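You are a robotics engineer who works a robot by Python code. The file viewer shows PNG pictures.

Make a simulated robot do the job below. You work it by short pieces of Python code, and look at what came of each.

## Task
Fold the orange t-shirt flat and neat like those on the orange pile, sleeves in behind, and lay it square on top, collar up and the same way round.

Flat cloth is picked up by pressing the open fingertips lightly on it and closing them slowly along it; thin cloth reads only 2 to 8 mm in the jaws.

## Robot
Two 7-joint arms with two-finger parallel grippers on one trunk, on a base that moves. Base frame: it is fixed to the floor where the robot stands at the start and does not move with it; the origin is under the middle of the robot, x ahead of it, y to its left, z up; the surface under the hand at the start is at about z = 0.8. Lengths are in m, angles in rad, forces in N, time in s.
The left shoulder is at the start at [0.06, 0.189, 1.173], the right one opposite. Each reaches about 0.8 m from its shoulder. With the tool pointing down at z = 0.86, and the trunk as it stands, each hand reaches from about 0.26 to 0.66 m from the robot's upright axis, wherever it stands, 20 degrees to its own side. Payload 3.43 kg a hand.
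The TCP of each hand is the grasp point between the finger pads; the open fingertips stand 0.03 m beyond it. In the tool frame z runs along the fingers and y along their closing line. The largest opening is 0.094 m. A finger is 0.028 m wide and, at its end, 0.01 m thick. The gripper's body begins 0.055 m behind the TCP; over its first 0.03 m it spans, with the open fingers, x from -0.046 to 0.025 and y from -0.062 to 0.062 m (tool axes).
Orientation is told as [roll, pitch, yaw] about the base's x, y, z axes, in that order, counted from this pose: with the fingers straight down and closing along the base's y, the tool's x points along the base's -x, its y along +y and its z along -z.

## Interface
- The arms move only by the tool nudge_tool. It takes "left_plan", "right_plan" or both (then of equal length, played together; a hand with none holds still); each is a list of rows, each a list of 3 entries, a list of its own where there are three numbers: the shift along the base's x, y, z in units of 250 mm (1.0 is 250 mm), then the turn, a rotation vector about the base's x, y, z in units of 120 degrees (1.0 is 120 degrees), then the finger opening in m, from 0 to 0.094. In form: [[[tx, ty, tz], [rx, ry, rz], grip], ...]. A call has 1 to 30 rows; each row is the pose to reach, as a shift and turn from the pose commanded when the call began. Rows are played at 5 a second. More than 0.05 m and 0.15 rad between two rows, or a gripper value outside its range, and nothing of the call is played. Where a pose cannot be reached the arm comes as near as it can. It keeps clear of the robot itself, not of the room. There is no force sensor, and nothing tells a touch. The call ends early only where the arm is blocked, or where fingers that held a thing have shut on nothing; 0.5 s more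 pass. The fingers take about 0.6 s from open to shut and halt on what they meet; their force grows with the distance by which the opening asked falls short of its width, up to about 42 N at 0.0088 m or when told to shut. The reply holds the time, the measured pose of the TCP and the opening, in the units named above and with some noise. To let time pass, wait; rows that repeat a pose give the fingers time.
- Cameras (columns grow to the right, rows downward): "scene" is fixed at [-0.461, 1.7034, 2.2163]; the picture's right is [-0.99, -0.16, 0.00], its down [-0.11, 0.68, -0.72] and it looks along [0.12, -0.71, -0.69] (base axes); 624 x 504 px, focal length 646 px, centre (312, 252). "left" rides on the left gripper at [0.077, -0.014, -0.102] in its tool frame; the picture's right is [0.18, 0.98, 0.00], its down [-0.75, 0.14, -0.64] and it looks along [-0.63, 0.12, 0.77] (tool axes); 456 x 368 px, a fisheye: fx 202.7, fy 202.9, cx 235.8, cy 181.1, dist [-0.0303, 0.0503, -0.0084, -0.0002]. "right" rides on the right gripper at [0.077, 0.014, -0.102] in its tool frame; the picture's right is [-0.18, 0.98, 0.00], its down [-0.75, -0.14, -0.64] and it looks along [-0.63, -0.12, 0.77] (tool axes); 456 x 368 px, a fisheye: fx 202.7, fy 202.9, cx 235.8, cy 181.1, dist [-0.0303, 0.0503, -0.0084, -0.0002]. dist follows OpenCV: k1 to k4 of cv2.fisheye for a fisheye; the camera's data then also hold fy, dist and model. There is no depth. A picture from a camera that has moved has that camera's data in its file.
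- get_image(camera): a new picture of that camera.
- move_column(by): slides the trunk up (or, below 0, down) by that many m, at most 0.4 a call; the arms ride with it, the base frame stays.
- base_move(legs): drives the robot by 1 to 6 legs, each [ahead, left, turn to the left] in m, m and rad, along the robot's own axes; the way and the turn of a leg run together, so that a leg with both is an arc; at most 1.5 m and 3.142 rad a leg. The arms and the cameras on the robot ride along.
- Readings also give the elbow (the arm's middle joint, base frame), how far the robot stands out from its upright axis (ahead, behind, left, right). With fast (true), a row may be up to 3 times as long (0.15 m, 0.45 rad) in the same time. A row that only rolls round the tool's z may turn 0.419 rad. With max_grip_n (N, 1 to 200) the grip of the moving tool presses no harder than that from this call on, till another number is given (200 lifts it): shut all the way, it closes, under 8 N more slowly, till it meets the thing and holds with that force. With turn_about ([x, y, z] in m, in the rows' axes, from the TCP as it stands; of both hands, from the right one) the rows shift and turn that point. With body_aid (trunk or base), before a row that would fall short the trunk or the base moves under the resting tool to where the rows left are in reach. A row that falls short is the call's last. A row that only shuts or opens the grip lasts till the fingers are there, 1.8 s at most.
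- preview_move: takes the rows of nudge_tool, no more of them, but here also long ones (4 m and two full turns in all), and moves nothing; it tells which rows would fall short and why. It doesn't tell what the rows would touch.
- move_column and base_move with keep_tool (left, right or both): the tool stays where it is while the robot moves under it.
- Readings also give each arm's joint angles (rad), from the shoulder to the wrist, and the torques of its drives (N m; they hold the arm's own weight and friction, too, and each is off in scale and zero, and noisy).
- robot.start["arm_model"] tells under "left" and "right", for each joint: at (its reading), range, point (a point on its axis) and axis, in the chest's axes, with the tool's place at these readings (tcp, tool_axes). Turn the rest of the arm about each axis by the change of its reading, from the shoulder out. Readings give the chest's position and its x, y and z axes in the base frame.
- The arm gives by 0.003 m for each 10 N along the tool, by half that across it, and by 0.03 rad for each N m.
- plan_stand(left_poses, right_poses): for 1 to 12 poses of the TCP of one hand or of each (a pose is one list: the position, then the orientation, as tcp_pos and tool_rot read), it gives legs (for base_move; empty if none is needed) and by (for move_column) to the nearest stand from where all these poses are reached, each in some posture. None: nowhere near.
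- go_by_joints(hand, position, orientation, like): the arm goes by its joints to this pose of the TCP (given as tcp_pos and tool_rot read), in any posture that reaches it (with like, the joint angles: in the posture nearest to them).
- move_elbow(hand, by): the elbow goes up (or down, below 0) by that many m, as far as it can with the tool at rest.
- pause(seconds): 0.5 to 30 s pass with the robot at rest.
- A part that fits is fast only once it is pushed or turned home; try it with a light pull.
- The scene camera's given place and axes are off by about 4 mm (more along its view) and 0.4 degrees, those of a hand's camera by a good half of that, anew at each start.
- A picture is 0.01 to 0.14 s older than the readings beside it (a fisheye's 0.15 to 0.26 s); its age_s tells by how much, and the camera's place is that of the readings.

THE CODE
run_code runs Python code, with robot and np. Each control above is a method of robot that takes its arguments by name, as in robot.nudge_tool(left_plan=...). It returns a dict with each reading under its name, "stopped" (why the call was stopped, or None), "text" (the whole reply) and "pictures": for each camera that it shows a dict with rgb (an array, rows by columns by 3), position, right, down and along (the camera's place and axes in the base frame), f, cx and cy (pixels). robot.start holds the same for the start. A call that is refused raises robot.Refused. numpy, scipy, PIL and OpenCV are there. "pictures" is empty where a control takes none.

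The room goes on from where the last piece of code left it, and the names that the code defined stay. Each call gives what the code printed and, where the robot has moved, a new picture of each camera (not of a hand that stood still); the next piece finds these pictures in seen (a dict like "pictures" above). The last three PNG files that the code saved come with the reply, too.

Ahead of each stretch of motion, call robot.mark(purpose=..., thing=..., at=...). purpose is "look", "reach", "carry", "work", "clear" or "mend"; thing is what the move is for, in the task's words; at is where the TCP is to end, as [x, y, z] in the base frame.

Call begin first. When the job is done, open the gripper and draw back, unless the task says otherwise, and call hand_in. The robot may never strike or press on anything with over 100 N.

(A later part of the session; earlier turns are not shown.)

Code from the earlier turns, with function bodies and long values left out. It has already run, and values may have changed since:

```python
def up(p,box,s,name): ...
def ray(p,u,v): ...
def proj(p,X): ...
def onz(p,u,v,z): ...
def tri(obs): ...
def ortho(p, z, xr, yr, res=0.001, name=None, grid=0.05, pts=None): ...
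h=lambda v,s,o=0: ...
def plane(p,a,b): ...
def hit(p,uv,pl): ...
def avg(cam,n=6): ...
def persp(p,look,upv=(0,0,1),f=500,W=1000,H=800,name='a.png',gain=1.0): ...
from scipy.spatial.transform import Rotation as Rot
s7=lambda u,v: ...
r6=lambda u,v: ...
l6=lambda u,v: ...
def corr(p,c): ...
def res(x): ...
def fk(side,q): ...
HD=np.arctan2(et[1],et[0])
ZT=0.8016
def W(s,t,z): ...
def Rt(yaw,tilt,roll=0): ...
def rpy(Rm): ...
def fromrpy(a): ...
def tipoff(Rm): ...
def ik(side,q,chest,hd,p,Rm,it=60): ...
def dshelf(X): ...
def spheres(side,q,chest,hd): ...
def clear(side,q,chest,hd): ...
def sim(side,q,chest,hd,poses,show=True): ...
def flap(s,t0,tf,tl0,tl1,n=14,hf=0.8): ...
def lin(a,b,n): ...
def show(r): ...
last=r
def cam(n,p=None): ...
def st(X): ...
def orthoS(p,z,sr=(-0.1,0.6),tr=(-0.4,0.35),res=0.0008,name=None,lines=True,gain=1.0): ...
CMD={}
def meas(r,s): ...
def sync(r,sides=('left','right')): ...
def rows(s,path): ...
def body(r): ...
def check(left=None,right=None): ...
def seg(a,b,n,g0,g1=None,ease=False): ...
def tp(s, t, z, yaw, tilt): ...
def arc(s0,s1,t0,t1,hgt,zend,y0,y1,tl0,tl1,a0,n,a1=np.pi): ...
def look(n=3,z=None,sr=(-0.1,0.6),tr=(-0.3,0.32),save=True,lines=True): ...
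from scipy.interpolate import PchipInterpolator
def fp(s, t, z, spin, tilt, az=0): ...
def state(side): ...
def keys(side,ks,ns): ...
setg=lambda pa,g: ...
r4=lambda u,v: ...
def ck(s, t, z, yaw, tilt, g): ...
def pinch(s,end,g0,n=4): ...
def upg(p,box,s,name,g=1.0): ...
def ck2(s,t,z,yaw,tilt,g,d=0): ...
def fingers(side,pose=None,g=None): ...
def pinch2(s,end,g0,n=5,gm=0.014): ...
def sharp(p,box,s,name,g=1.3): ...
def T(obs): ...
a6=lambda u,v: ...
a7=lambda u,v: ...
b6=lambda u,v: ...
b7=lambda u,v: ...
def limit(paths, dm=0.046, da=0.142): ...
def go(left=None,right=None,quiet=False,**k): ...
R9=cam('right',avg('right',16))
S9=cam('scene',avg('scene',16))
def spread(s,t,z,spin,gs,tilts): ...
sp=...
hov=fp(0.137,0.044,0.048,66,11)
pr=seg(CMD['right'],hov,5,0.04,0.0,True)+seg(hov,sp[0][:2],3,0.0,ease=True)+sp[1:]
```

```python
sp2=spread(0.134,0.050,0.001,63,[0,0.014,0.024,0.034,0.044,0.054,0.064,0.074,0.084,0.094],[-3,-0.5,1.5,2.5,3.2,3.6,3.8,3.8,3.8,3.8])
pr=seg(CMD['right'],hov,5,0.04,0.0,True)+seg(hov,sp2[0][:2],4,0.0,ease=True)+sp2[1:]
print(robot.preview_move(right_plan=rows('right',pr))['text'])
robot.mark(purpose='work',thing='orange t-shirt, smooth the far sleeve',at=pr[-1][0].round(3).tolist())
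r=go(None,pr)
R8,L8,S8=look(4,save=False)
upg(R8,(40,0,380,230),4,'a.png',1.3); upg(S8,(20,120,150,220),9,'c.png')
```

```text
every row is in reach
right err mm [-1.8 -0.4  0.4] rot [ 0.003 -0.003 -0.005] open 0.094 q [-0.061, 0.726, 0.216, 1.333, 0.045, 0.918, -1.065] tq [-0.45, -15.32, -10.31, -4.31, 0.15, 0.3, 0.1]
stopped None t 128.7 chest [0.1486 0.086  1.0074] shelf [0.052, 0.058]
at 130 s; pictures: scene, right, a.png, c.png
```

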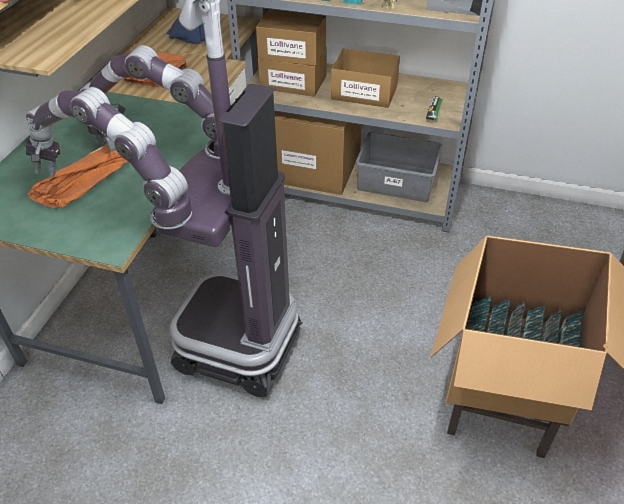

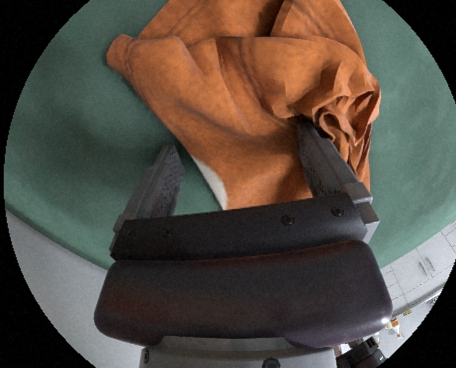

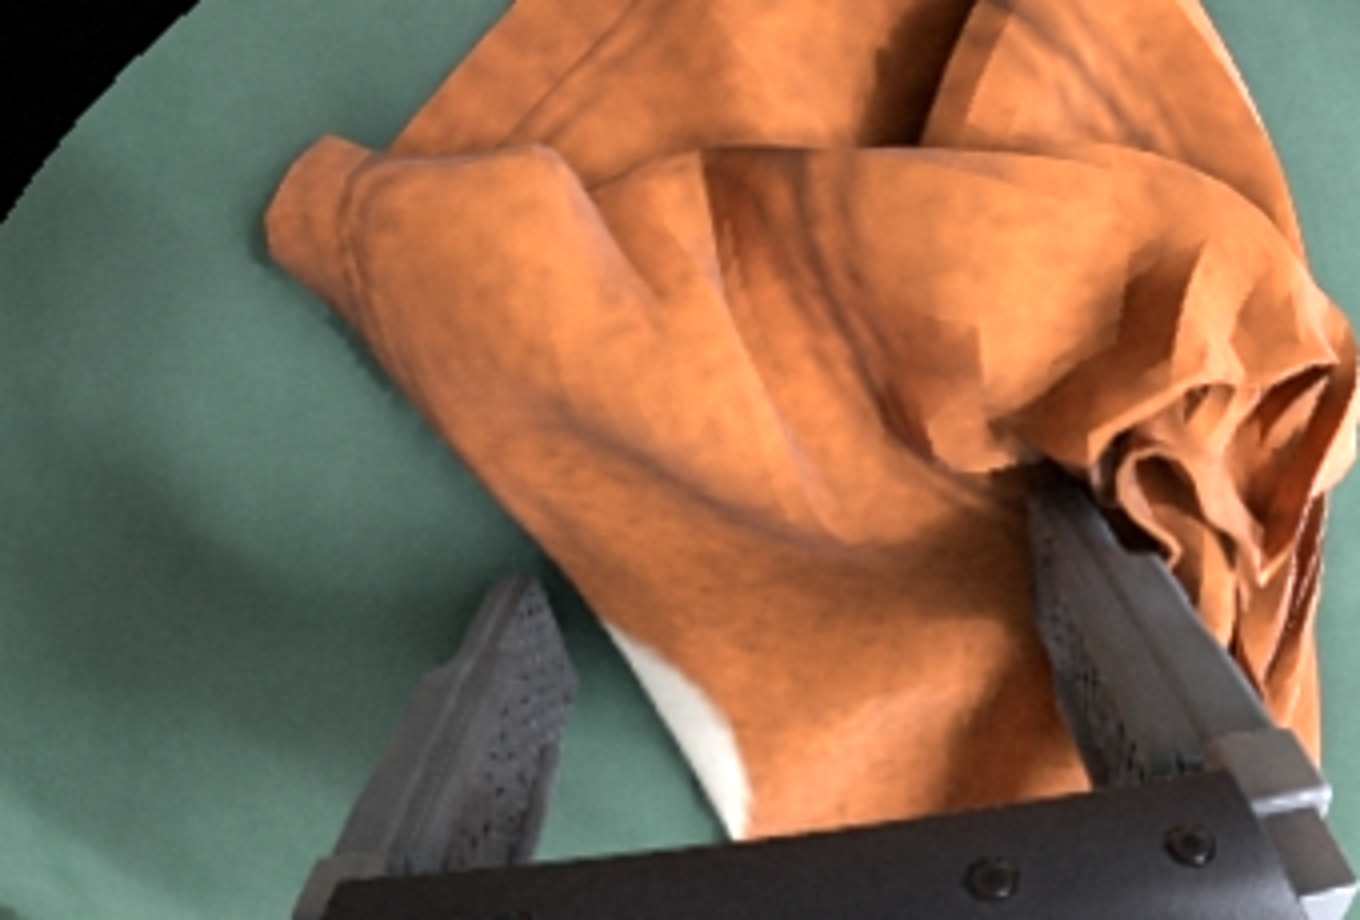

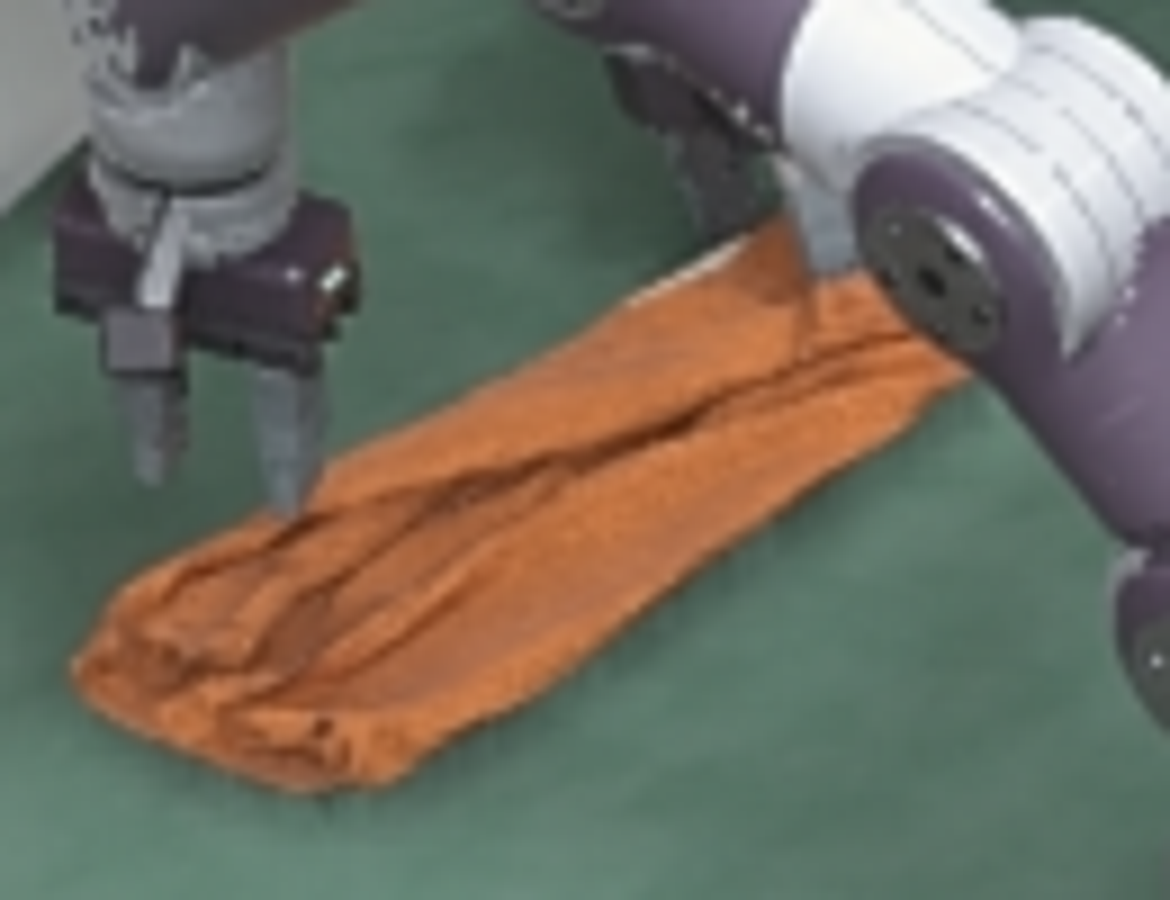

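```python
print(state('left'),state('right'))
```

```text
[ 4.3e-01  6.0e-02  8.5e-02 -7.8e+01  1.4e+01  0.0e+00  4.0e-02] [1.57555604e-01 3.76952386e-03 4.44624282e-03 6.30000000e+01
 3.80000000e+00 1.53000000e+02 9.40000000e-02]
at 130 s; pictures: none, as the robot has not moved
```

```python
R_,L_,S_=look(4,save=False)
upg(R_,(0,0,456,368),2,'a.png',1.1)
upg(L_,(0,0,456,368),2,'b.png',1.1)
orthoS(S_,ZT+0.005,(-0.1,0.6),(-0.3,0.32),name='c.png',gain=1.15,lines=False)
print(fingers('right'))
```

```text
[[0.1788, -0.038, 0.0076], [0.1363, 0.0456, 0.0013]]
at 130 s; pictures: a.png, b.png, c.png
```

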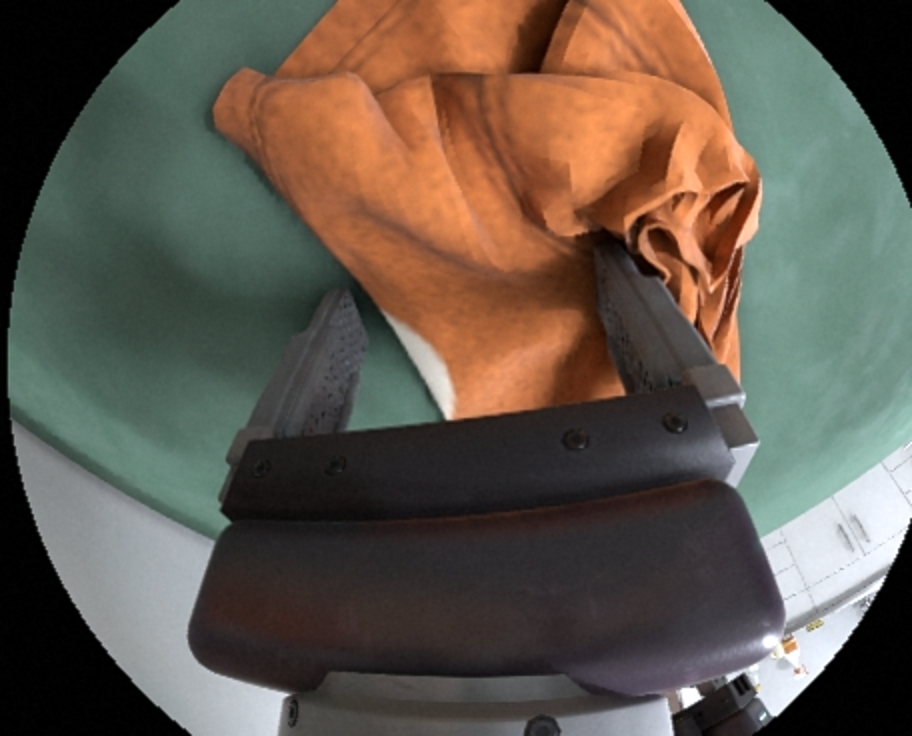

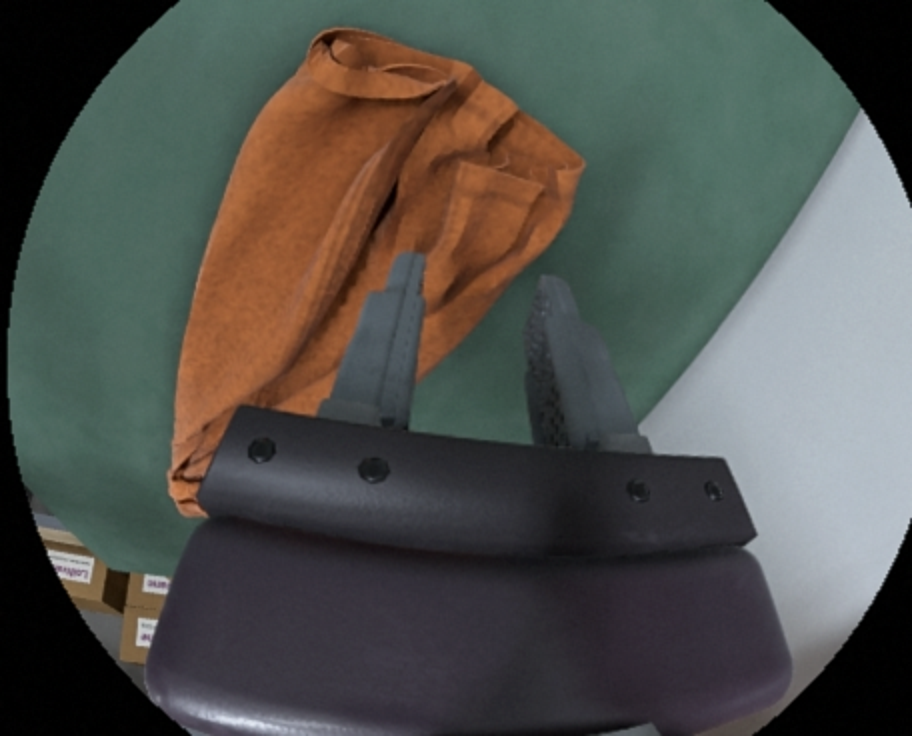

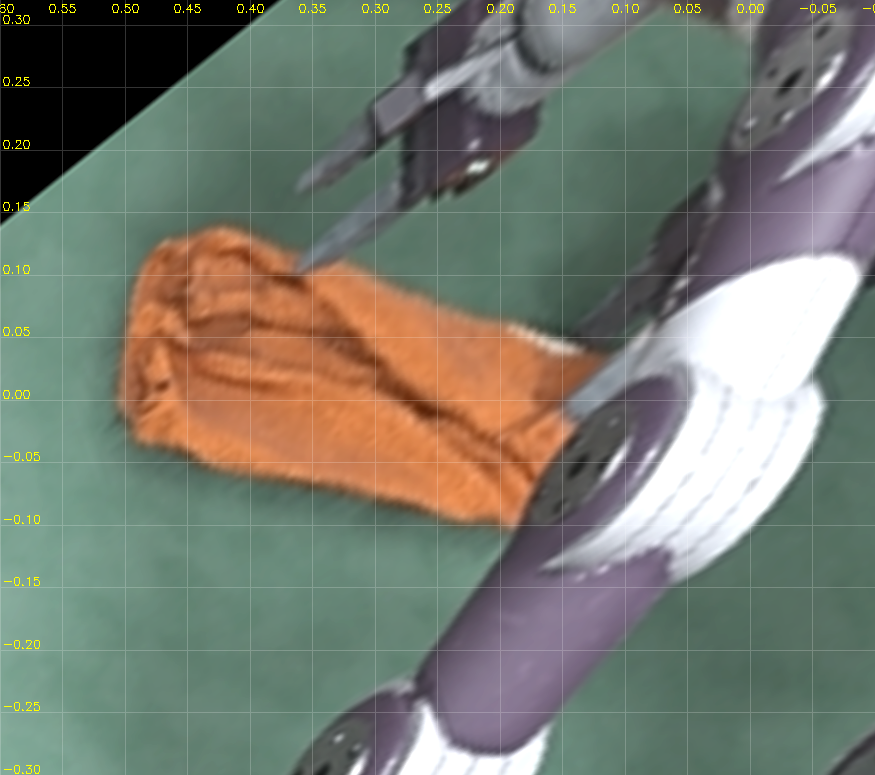

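```python
pa=keys('right',[(0.158,0.003,0.04,63,2,100,0.09),(0.165,-0.03,0.115,55,6,30,0.06)],[2,4])
print(state('right'))
for p,Q,g in pa: print(fingers('right',(p,Q),g))
check(right=pa)
```

```text
[1.57555604e-01 3.76952386e-03 4.44624282e-03 6.30000000e+01
 3.80000000e+00 1.53000000e+02 9.40000000e-02]
[[0.1787, -0.0377, 0.0238], [0.1367, 0.0448, 0.0202]]
[[0.1784, -0.0371, 0.0409], [0.1376, 0.0431, 0.0391]]
[[0.1663, -0.0445, 0.0583], [0.1265, 0.0315, 0.0573]]
[[0.1675, -0.0484, 0.0762], [0.1287, 0.0205, 0.0762]]
[[0.1692, -0.0546, 0.0942], [0.1319, 0.0051, 0.0955]]
[[0.1708, -0.0625, 0.1123], [0.1363, -0.0135, 0.115]]
right max err 0.0000 min shelf 0.023 at 5/6 qend [-0.08  0.37  0.21  1.58  0.06  0.89 -0.92]
   max step 0.024 m 0.066 rad, rows 6
every row is in reach
at 130 s; pictures: scene
```

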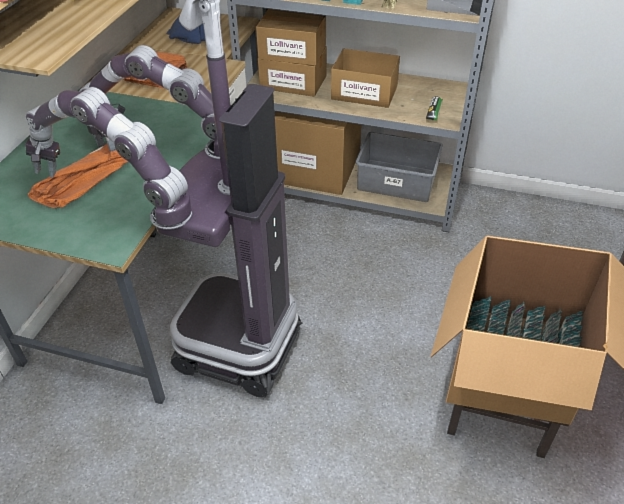

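```python
robot.mark(purpose='mend',thing='orange t-shirt far sleeve',at=pa[-1][0].tolist())
r=go(right=pa)
R_,L_,S_=look(4,save=False)
upg(R_,(0,0,456,368),2,'a.png',1.1)
orthoS(R_,ZT+0.01,(-0.08,0.35),(-0.2,0.2),res=0.0005,name='b.png',gain=1.15,lines=False)
orthoS(S_,ZT+0.005,(-0.1,0.6),(-0.3,0.32),name='c.png',gain=1.15,lines=False)
```

```text
right err mm [-2.1 -0.9 -0. ] rot [ 0.004 -0.001  0.001] open 0.0597 q [-0.075, 0.353, 0.215, 1.587, 0.065, 0.89, -0.923] tq [-0.1, -12.68, -9.61, -4.72, 0.15, 0.04, 0.05]
stopped None t 131.4 chest [0.1484 0.086  1.0074] shelf [0.053, 0.023]
at 131 s; pictures: scene, right, a.png, b.png, c.png
```

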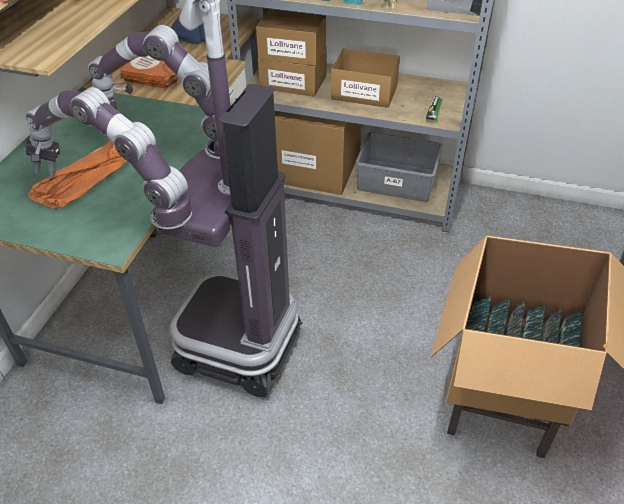

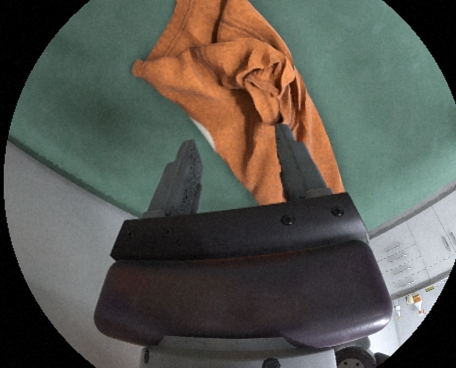

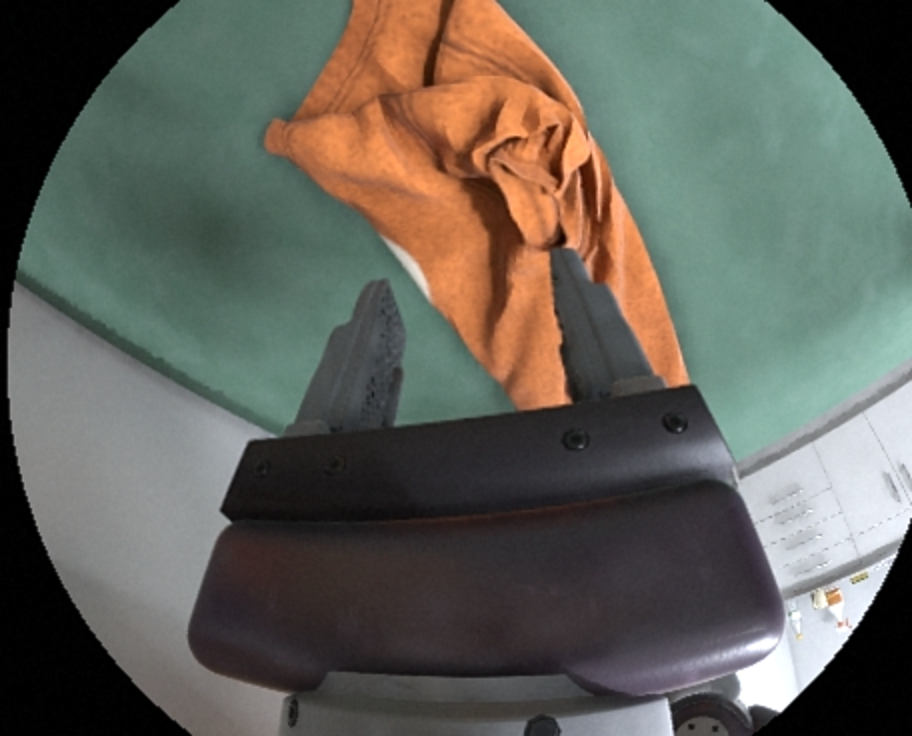

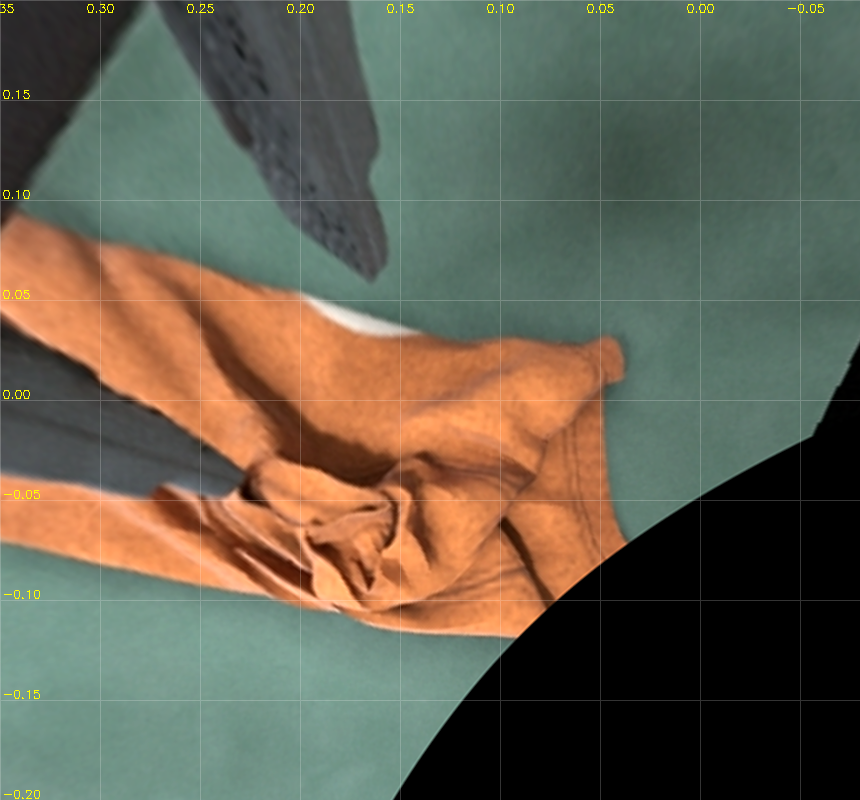

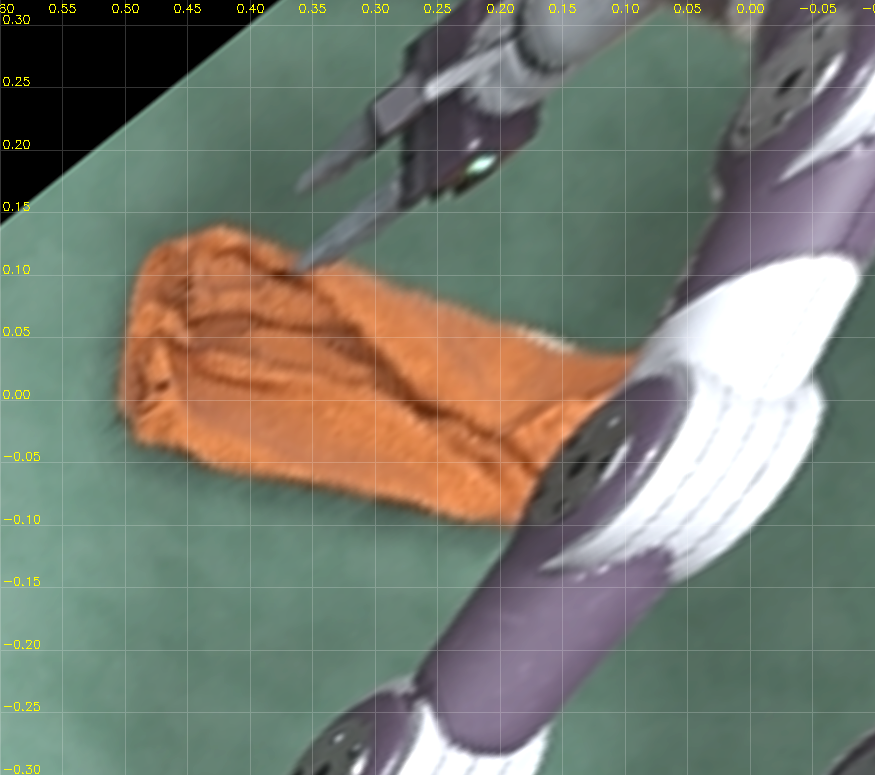

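```python
R1=cam('right',avg('right',10)); L1=cam('left',avg('left',10))
upg(R1,(180,20,320,140),7,'a.png',1.1)
upg(L1,(130,0,310,140),5,'b.png',1.25)
orthoS(L1,ZT+0.008,(0.2,0.56),(-0.15,0.2),res=0.0004,name='c.png',gain=1.3,lines=False)
```

```text
at 131 s; pictures: a.png, b.png, c.png
```

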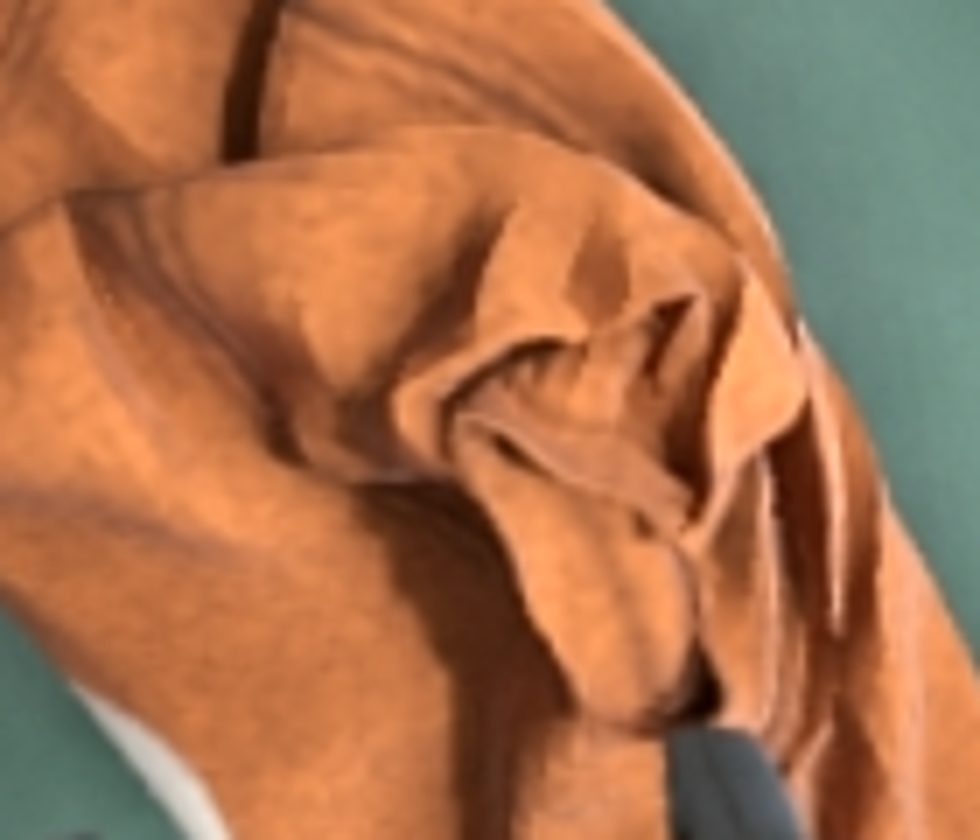

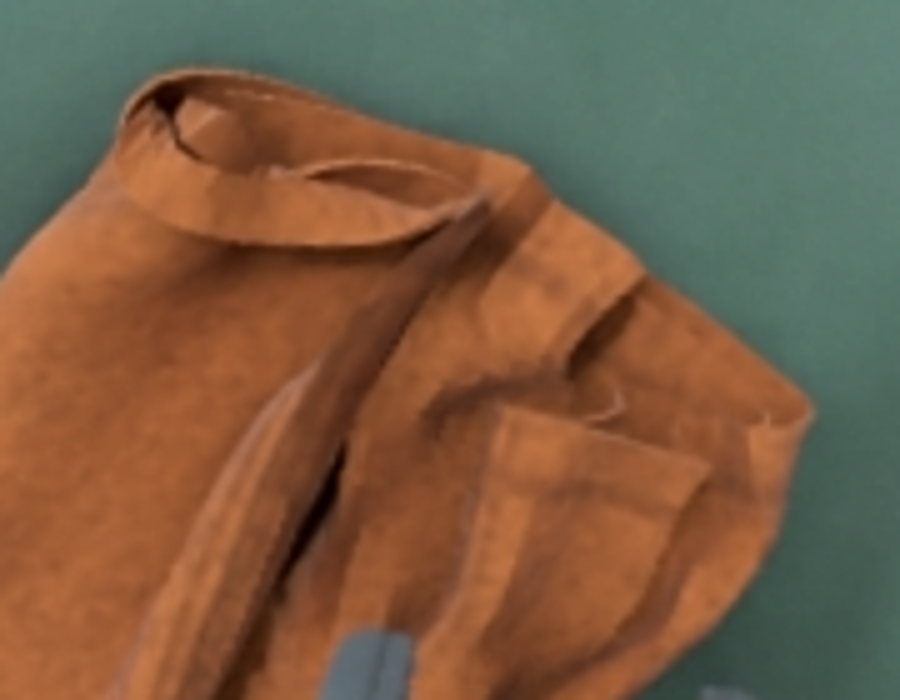

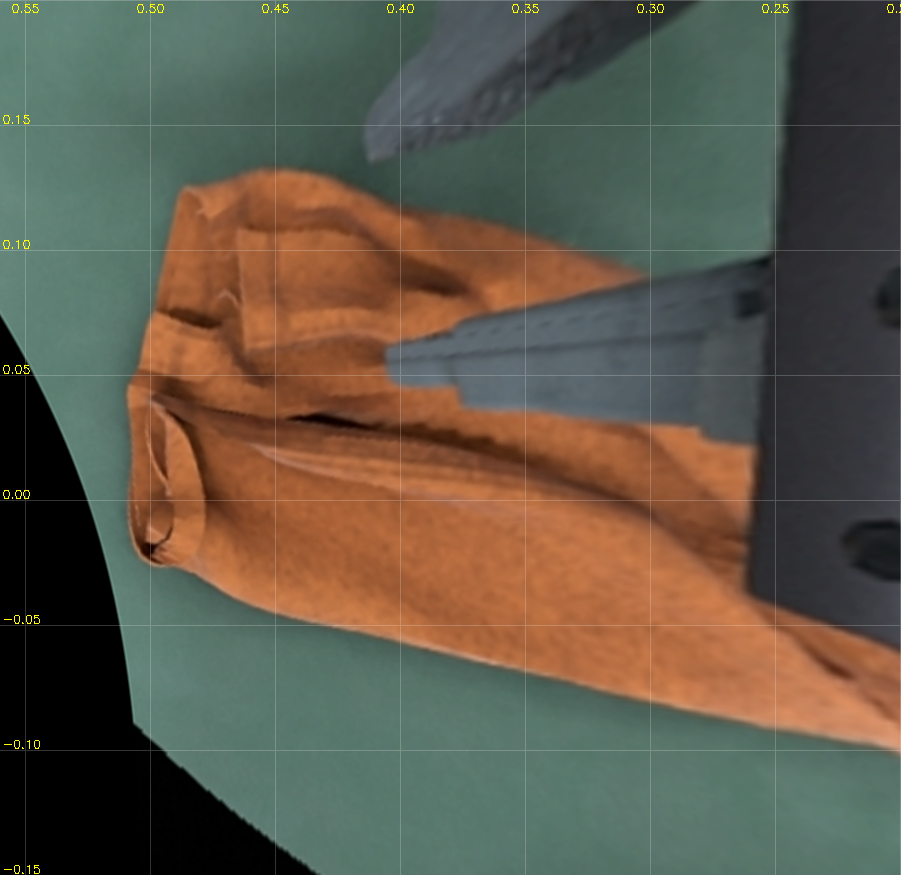

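```python
ch,hd=body(last); print(ch,hd,st(ch),last['left_joint angles'],last['right_joint angles'])
def chest_at(s,t,z): return W(s,t,z)
def trial(side,q,chest,ks,ns,hd=hd,show=True):
    K=np.array(ks,float); Tt=np.r_[0,np.cumsum(ns)]
    V=PchipInterpolator(Tt,K)(np.arange(0,Tt[-1]+1))
    out=sim(side,np.array(q,float),chest,hd,[fp(*v[:6]) for v in V],show)
    if show:
        for i in Tt: print('   ',V[i].round(3).tolist(),out[i][0].round(2).tolist(),'err %.4f clr %.3f'%(out[i][1],out[i][2]))
    return out
for side,s0,s1,t0,sp in (('left',0.445,0.475,0.068,-88),('right',0.10,0.06,-0.045,88)):
    q=last[side+'_joint angles']
    o=trial(side,q,ch,[(s0,t0,0.04,sp,8,0),(s0,t0,0.008,sp,5,0),(s1,-0.02,0.12,sp,35,0),(s1,-0.15,0.27,sp,55,0)],[3,6,6])
    for cz in (1.007,1.1):
        c2=W(0.31,-0.68,cz); print(' chest z',cz)
        o2=trial(side,o[-1][0],c2,[(s1,-0.30,0.27+cz-1.007,sp,55,0),(s1,-0.33,0.48,sp,75,0),(s1,-0.2,0.33,sp,60,0),(s1,-0.05,0.18,sp,45,0),(s1,0.08,0.06,sp,42,0),(s1,-0.03,0.015,sp,35,0)],[6,6,6,6,4])
```

```text
[0.1484 0.086  1.0074] -0.1778409801481825 [ 0.30940833 -0.52656652] [-0.147, 0.548, 0.286, 1.269, -0.054, 0.798, -1.18] [-0.075, 0.353, 0.215, 1.587, 0.065, 0.89, -0.923]
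left max err 0.0356 min shelf 0.078 at 0/16 qend [-0.19 -0.29 -0.22  2.55 -0.67  0.27 -0.77]
    [0.445, 0.068, 0.04, -88.0, 8.0, 0.0] [-0.1, 0.73, 0.26, 1.14, -0.02, 0.88, -1.42] err 0.0000 clr 0.078
    [0.445, 0.068, 0.008, -88.0, 5.0, 0.0] [-0.1, 0.82, 0.25, 1.08, -0.01, 0.91, -1.43] err 0.0000 clr 0.090
    [0.475, -0.02, 0.12, -88.0, 35.0, 0.0] [-0.07, -0.05, 0.58, 1.85, -0.27, 0.16, -1.2] err 0.0000 clr 0.138
    [0.475, -0.15, 0.27, -88.0, 55.0, 0.0] [-0.19, -0.29, -0.22, 2.55, -0.67, 0.27, -0.77] err 0.0356 clr 0.130
 chest z 1.007
left max err 0.0742 min shelf 0.134 at 17/29 qend [-0.05  0.89 -0.12  1.69 -0.38  0.08 -1.11]
    [0.475, -0.3, 0.27, -88.0, 55.0, 0.0] [-0.19, -0.29, -0.21, 2.55, -0.69, 0.26, -0.74] err 0.0326 clr 0.264
    [0.475, -0.33, 0.48, -88.0, 75.0, 0.0] [-0.51, -0.29, -0.43, 2.16, -0.88, 0.75, -0.62] err 0.0678 clr 0.282
    [0.475, -0.2, 0.33, -88.0, 60.0, 0.0] [-0.11, -0.07, -0.35, 2.4, -0.68, 0.15, -0.81] err 0.0002 clr 0.204
    [0.475, -0.05, 0.18, -88.0, 45.0, 0.0] [-0.06, 0.56, -0.23, 1.88, -0.28, 0.15, -1.22] err 0.0001 clr 0.139
    [0.475, 0.08, 0.06, -88.0, 42.0, 0.0] [-0.04, 1.16, -0.26, 1.19, -0.09, 0.32, -1.41] err 0.0000 clr 0.162
    [0.475, -0.03, 0.015, -88.0, 35.0, 0.0] [-0.05, 0.89, -0.12, 1.69, -0.38, 0.08, -1.11] err 0.0001 clr 0.204
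 chest z 1.1
left max err 0.0727 min shelf 0.133 at 17/29 qend [-0.05  0.73  0.7   1.08 -0.88  0.04 -0.62]
    [0.475, -0.3, 0.363, -88.0, 55.0, 0.0] [-0.19, -0.29, -0.21, 2.55, -0.69, 0.26, -0.74] err 0.0326 clr 0.259
    [0.475, -0.33, 0.48, -88.0, 75.0, 0.0] [-0.55, -0.29, -0.43, 2.55, -1.37, 0.62, -0.01] err 0.0727 clr 0.277
    [0.475, -0.2, 0.33, -88.0, 60.0, 0.0] [-0.11, 0.16, -0.43, 2.55, -2.45, 0.15, 0.98] err 0.0290 clr 0.181
    [0.475, -0.05, 0.18, -88.0, 45.0, 0.0] [-0.06, 0.83, -0.43, 2.07, -2.82, 0.13, 1.33] err 0.0001 clr 0.139
    [0.475, 0.08, 0.06, -88.0, 42.0, 0.0] [-0.04, 1.34, -0.24, 1.15, -0.18, 0.16, -1.32] err 0.0000 clr 0.151
    [0.475, -0.03, 0.015, -88.0, 35.0, 0.0] [-0.05, 0.73, 0.7, 1.08, -0.88, 0.04, -0.62] err 0.0000 clr 0.200
right max err 0.0252 min shelf 0.084 at 0/16 qend [ 0.46 -0.29 -0.18  2.55  1.1   0.44 -2.89]
    [0.1, -0.045, 0.04, 88.0, 8.0, 0.0] [0.05, 0.36, 0.35, 1.71, 0.01, 0.58, -1.6] err 0.0000 clr 0.084
    [0.1, -0.045, 0.008, 88.0, 5.0, 0.0] [0.05, 0.45, 0.36, 1.66, 0.01, 0.58, -1.59] err 0.0000 clr 0.088
    [0.06, -0.02, 0.12, 88.0, 35.0, 0.0] [0.19, -0.02, 0.55, 1.85, 0.6, 0.19, -2.28] err 0.0002 clr 0.115
    [0.06, -0.15, 0.27, 88.0, 55.0, 0.0] [0.46, -0.29, -0.18, 2.55, 1.1, 0.44, -2.89] err 0.0252 clr 0.130
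 chest z 1.007
right max err 0.0477 min shelf 0.112 at 17/29 qend [ 0.13  0.89 -0.11  1.66  0.71  0.12 -2.35]
    [0.06, -0.3, 0.27, 88.0, 55.0, 0.0] [0.45, -0.29, -0.18, 2.55, 1.11, 0.43, -2.9] err 0.0223 clr 0.278
    [0.06, -0.33, 0.48, 88.0, 75.0, 0.0] [0.8, -0.29, -0.43, 2.22, 1.13, 0.94, -2.75] err 0.0475 clr 0.317
    [0.06, -0.2, 0.33, 88.0, 60.0, 0.0] [0.27, -0.04, -0.35, 2.38, 1.09, 0.27, -2.75] err 0.0000 clr 0.199
    [0.06, -0.05, 0.18, 88.0, 45.0, 0.0] [0.15, 0.57, -0.23, 1.86, 0.59, 0.19, -2.23] err 0.0001 clr 0.116
    [0.06, 0.08, 0.06, 88.0, 42.0, 0.0] [0.11, 1.18, -0.26, 1.16, 0.22, 0.34, -1.83] err 0.0000 clr 0.140
    [0.06, -0.03, 0.015, 88.0, 35.0, 0.0] [0.13, 0.89, -0.11, 1.66, 0.71, 0.12, -2.35] err 0.0001 clr 0.191
 chest z 1.1
code11:22: RuntimeWarning: divide by zero encountered in scalar divide
  q=np.clip(q+dq*min(1,0.2/np.abs(dq).max()),rg[:,0]+0.02,rg[:,1]-0.02)
right max err 0.0897 min shelf 0.112 at 17/29 qend [ 0.13  0.8   0.56  1.17 -1.67 -0.08  0.02]
    [0.06, -0.3, 0.363, 88.0, 55.0, 0.0] [0.45, -0.29, -0.18, 2.55, 1.11, 0.43, -2.9] err 0.0223 clr 0.272
    [0.06, -0.33, 0.48, 88.0, 75.0, 0.0] [0.64, -0.29, -0.43, 2.55, 1.3, 0.66, -2.98] err 0.0603 clr 0.297
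    [0.06, -0.2, 0.33, 88.0, 60.0, 0.0] [0.21, 0.07, -0.43, 2.55, 1.34, 0.15, -2.98] err 0.0442 clr 0.197
    [0.06, -0.05, 0.18, 88.0, 45.0, 0.0] [0.15, 0.8, -0.34, 2.02, -0.76, -0.15, -0.89] err 0.0001 clr 0.116
    [0.06, 0.08, 0.06, 88.0, 42.0, 0.0] [0.11, 1.35, -0.24, 1.12, -2.74, -0.19, 1.13] err 0.0001 clr 0.129
    [0.06, -0.03, 0.015, 88.0, 35.0, 0.0] [0.13, 0.8, 0.56, 1.17, -1.67, -0.08, 0.02] err 0.0000 clr 0.184
at 131 s; pictures: none, as the robot has not moved
```

```python
pl=keys('left',[(0.443,0.070,0.038,-88,8,0,0.034)],[6])
pr=keys('right',[(0.105,-0.048,0.055,85,5,0,0.05)],[6])
check(pl,pr)
robot.mark(purpose='mend',thing='orange t-shirt far shoulder and hem corner',at=pr[-1][0].tolist())
r=go(pl,pr)
R2=cam('right',avg('right',8)); L2=cam('left',avg('left',8))
upg(R2,(110,0,370,210),4,'a.png',1.1)
upg(L2,(110,0,370,210),4,'b.png',1.25)
```

```text
left max err 0.0002 min shelf 0.059 at 0/6 qend [-0.11  0.74  0.25  1.13 -0.02  0.88 -1.42]
   max step 0.008 m 0.034 rad, rows 6
right max err 0.0000 min shelf 0.032 at 0/6 qend [ 0.04  0.37  0.31  1.68  0.01  0.7  -1.53]
   max step 0.014 m 0.088 rad, rows 6
every row is in reach
left err mm [-0.3 -0.   1.2] rot [-0.002  0.001 -0.003] open 0.0338 q [-0.108, 0.728, 0.255, 1.136, -0.016, 0.883, -1.421] tq [-0.06, -15.59, -10.08, -4.59, -0.05, -0.18, 0.08]
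right err mm [-1.6 -0.3  0.1] rot [ 0.001 -0.     0.002] open 0.0498 q [0.04, 0.354, 0.318, 1.686, 0.009, 0.693, -1.532] tq [-0.49, -12.05, -9.55, -4.53, 0.0, 0.05, 0.13]
stopped None t 133.2 chest [0.1484 0.0861 1.0074] shelf [0.077, 0.072]
at 133 s; pictures: scene, right, left, a.png, b.png
```

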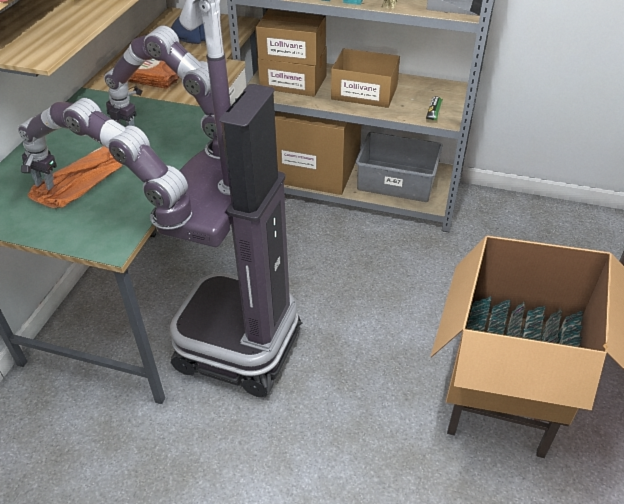

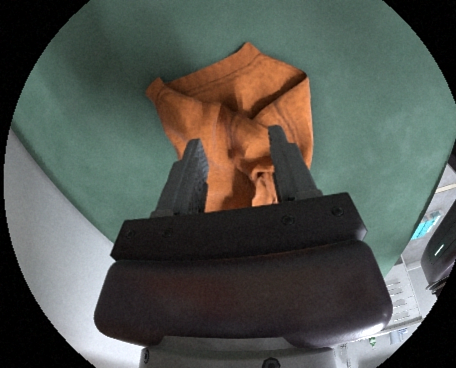

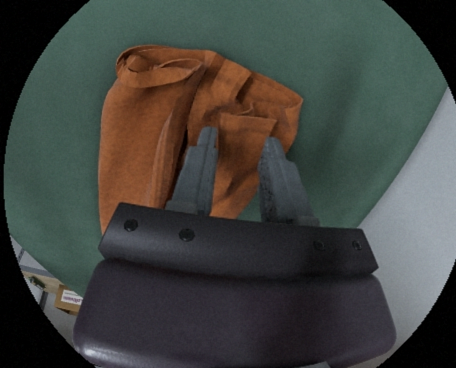

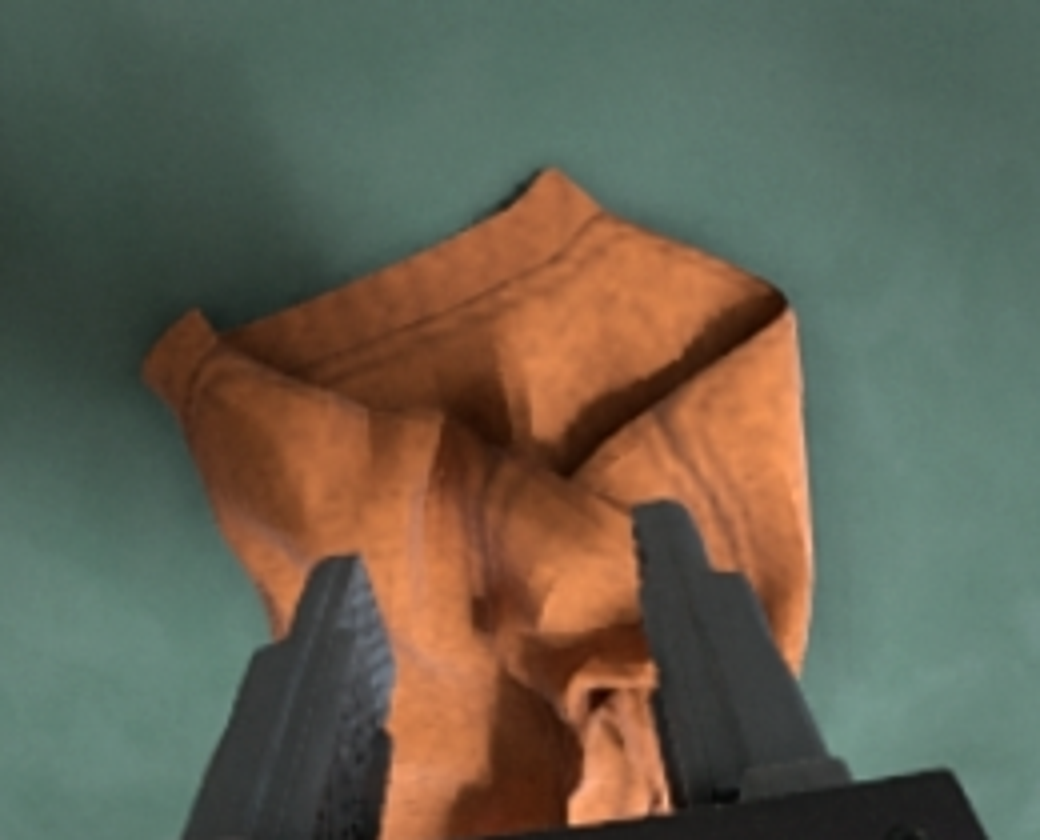

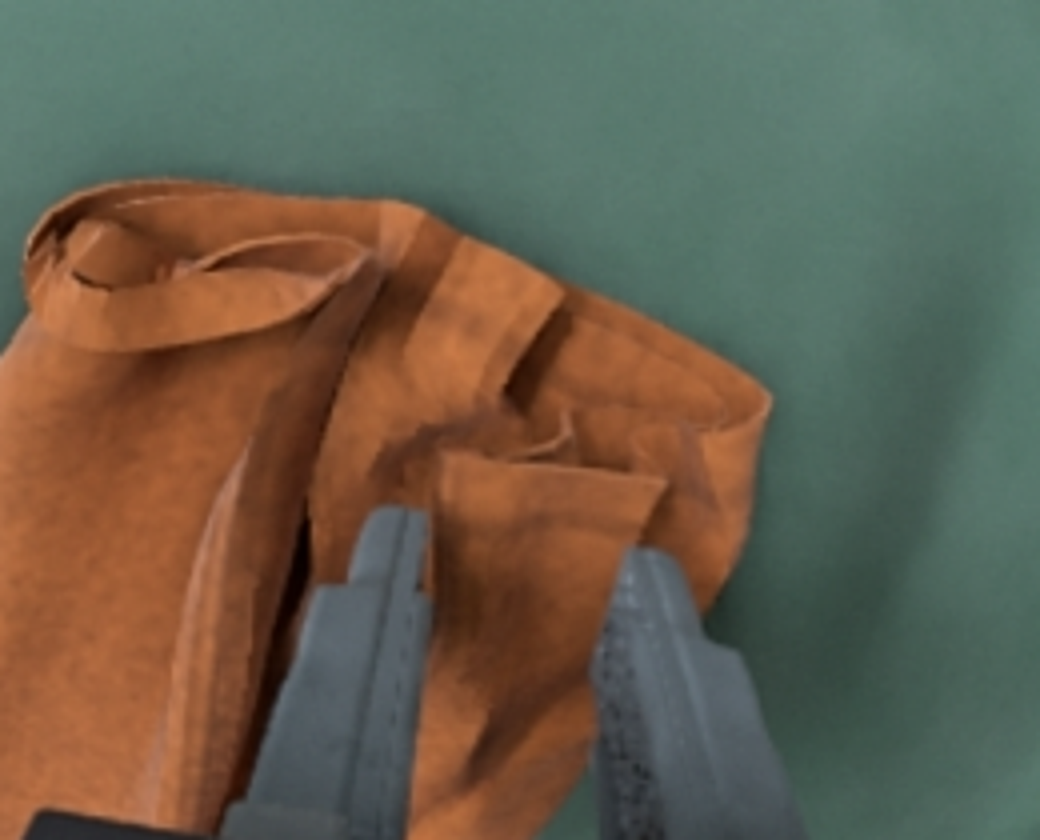

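```python
l1=lambda u,v:(L1,h(u,5,130),h(v,5,0)); l2=lambda u,v:(L2,h(u,4,110),h(v,4,0))
r1=lambda u,v:(R1,h(u,7,180),h(v,7,20)); r2=lambda u,v:(R2,h(u,4,110),h(v,4,0))
for n,a,b in [('panel corner',(503,404),(442,452)),('panel outer',(710,466),(668,482)),('far fold',(814,412),(772,398)),('back pleat',(645,273),(565,289)),('near corner',(490,200),(385,252)),('curl',(620,400),(570,420)),('pleat base',(570,370),(505,395)),('hem pt',(525,163),(423,210))]:
    print(n,T([l1(*a),l2(*b)]))
for n,a,b in [('ridge',(68,200),(443,412)),('armhole top',(110,195),(497,452)),('cuff bend',(398,405),(572,690)),('armhole low',(270,425),(483,615))]:
    print(n,T([r1(*a),r2(*b)]))
orthoS(L2,ZT+0.008,(0.38,0.53),(-0.02,0.15),res=0.0002,name='a.png',gain=1.4,lines=False)
orthoS(R2,ZT+0.012,(0.0,0.2),(-0.13,0.05),res=0.0002,name='b.png',gain=1.15,lines=False)
print(fingers('left'),fingers('right'))
```

```text
panel corner ([0.4652, 0.0553], np.float64(0.0243), [[0.1, 0.3], [-0.2, -0.3]])
panel outer ([0.4685, 0.0976], np.float64(0.029), [[0.5, 0.5], [-0.7, -0.6]])
far fold ([0.4866, 0.1216], np.float64(0.0143), [[0.1, 0.2], [-0.2, -0.2]])
back pleat ([0.4982, 0.0727], np.float64(0.0159), [[-0.0, -0.0], [0.0, 0.0]])
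near corner ([0.5, 0.0392], np.float64(0.0199), [[0.0, 0.2], [-0.1, -0.2]])
curl ([0.4719, 0.0807], np.float64(0.0132), [[0.1, 0.2], [-0.2, -0.3]])
pleat base ([0.475, 0.0668], np.float64(0.0161), [[-0.3, -0.5], [0.4, 0.6]])
hem pt ([0.5083, 0.0444], np.float64(0.0126), [[0.2, 0.8], [-0.5, -0.9]])
ridge ([0.0829, -0.0362], np.float64(0.0061), [[-0.2, 0.3], [0.4, -0.1]])
armhole top ([0.0886, -0.0481], np.float64(0.0272), [[0.7, -1.0], [-1.4, 0.6]])
cuff bend ([0.1392, -0.0547], np.float64(0.0479), [[-0.4, 0.4], [0.5, -0.2]])
armhole low ([0.1323, -0.0326], np.float64(0.021), [[-0.0, 0.0], [0.0, 0.0]])
[[0.4436, 0.0868, 0.0404], [0.4424, 0.0532, 0.0356]] [[0.1072, -0.0728, 0.0528], [0.1028, -0.0232, 0.0572]]
at 133 s; pictures: a.png, b.png
```

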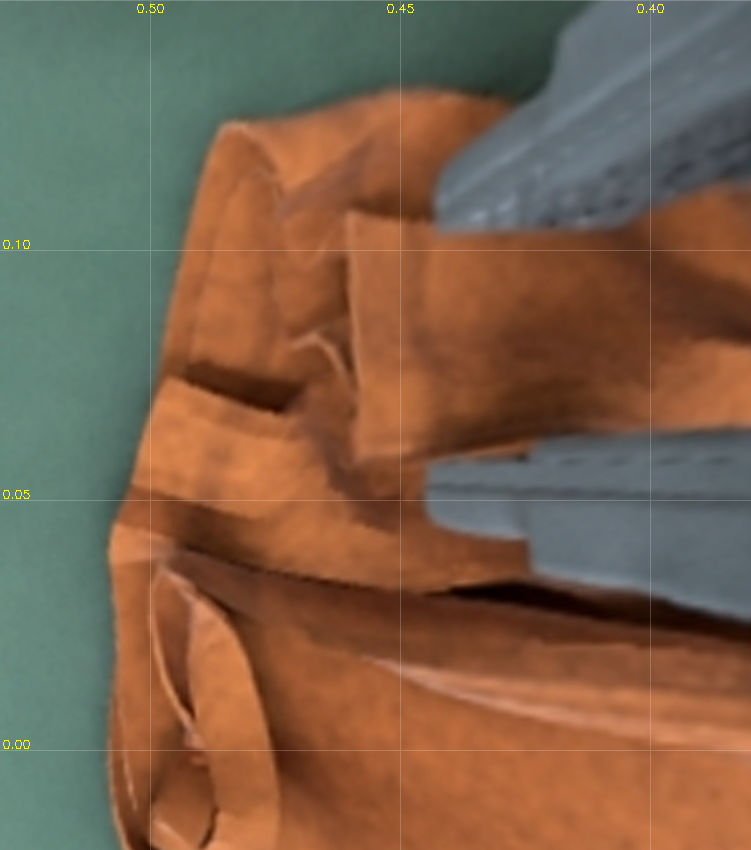

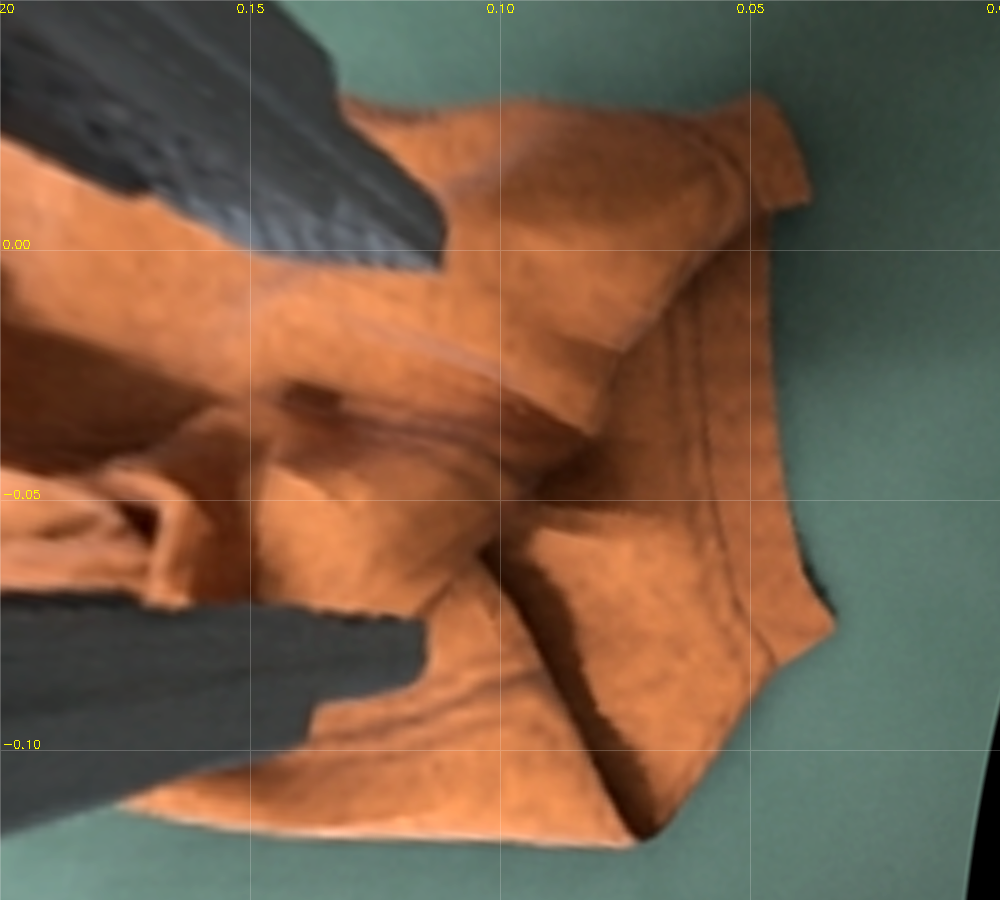

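```python
pl=keys('left',[(0.456,0.061,0.028,-88,5,0,0.030),(0.456,0.061,0.0185,-88,4,0,0.030)],[3,2])
pr=keys('right',[(0.094,-0.039,0.032,73,2,0,0.042),(0.093,-0.038,0.011,70,1,0,0.042)],[3,2])
check(pl,pr)
r=go(pl,pr)
R3=cam('right',avg('right',8)); L3=cam('left',avg('left',8))
upg(R3,(110,10,370,220),4,'a.png',1.1)
upg(L3,(140,40,340,210),5,'b.png',1.35)
print(fingers('left'),fingers('right'))
```

```text
left max err 0.0001 min shelf 0.081 at 0/5 qend [-0.08  0.79  0.25  1.1  -0.01  0.93 -1.45]
   max step 0.008 m 0.021 rad, rows 5
right max err 0.0002 min shelf 0.069 at 1/5 qend [ 0.06  0.52  0.32  1.57  0.    0.71 -1.29]
   max step 0.011 m 0.091 rad, rows 5
every row is in reach
left err mm [-0.5 -0.2  1.6] rot [-0.001 -0.004 -0.001] open 0.0297 q [-0.082, 0.771, 0.253, 1.115, -0.007, 0.925, -1.452] tq [0.07, -15.34, -10.21, -4.65, -0.02, 0.01, 0.05]
right err mm [-1.1 -0.3  0. ] rot [0.    0.003 0.   ] open 0.0418 q [0.065, 0.51, 0.325, 1.576, 0.002, 0.714, -1.288] tq [-0.34, -13.65, -9.64, -4.0, 0.06, 0.08, 0.08]
stopped None t 134.8 chest [0.1485 0.0859 1.0074] shelf [0.089, 0.076]
[[0.4565, 0.076, 0.0195], [0.4555, 0.046, 0.0175]] [[0.1002, -0.0577, 0.0107], [0.0858, -0.0183, 0.0113]]
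at 135 s; pictures: scene, right, left, a.png, b.png
```

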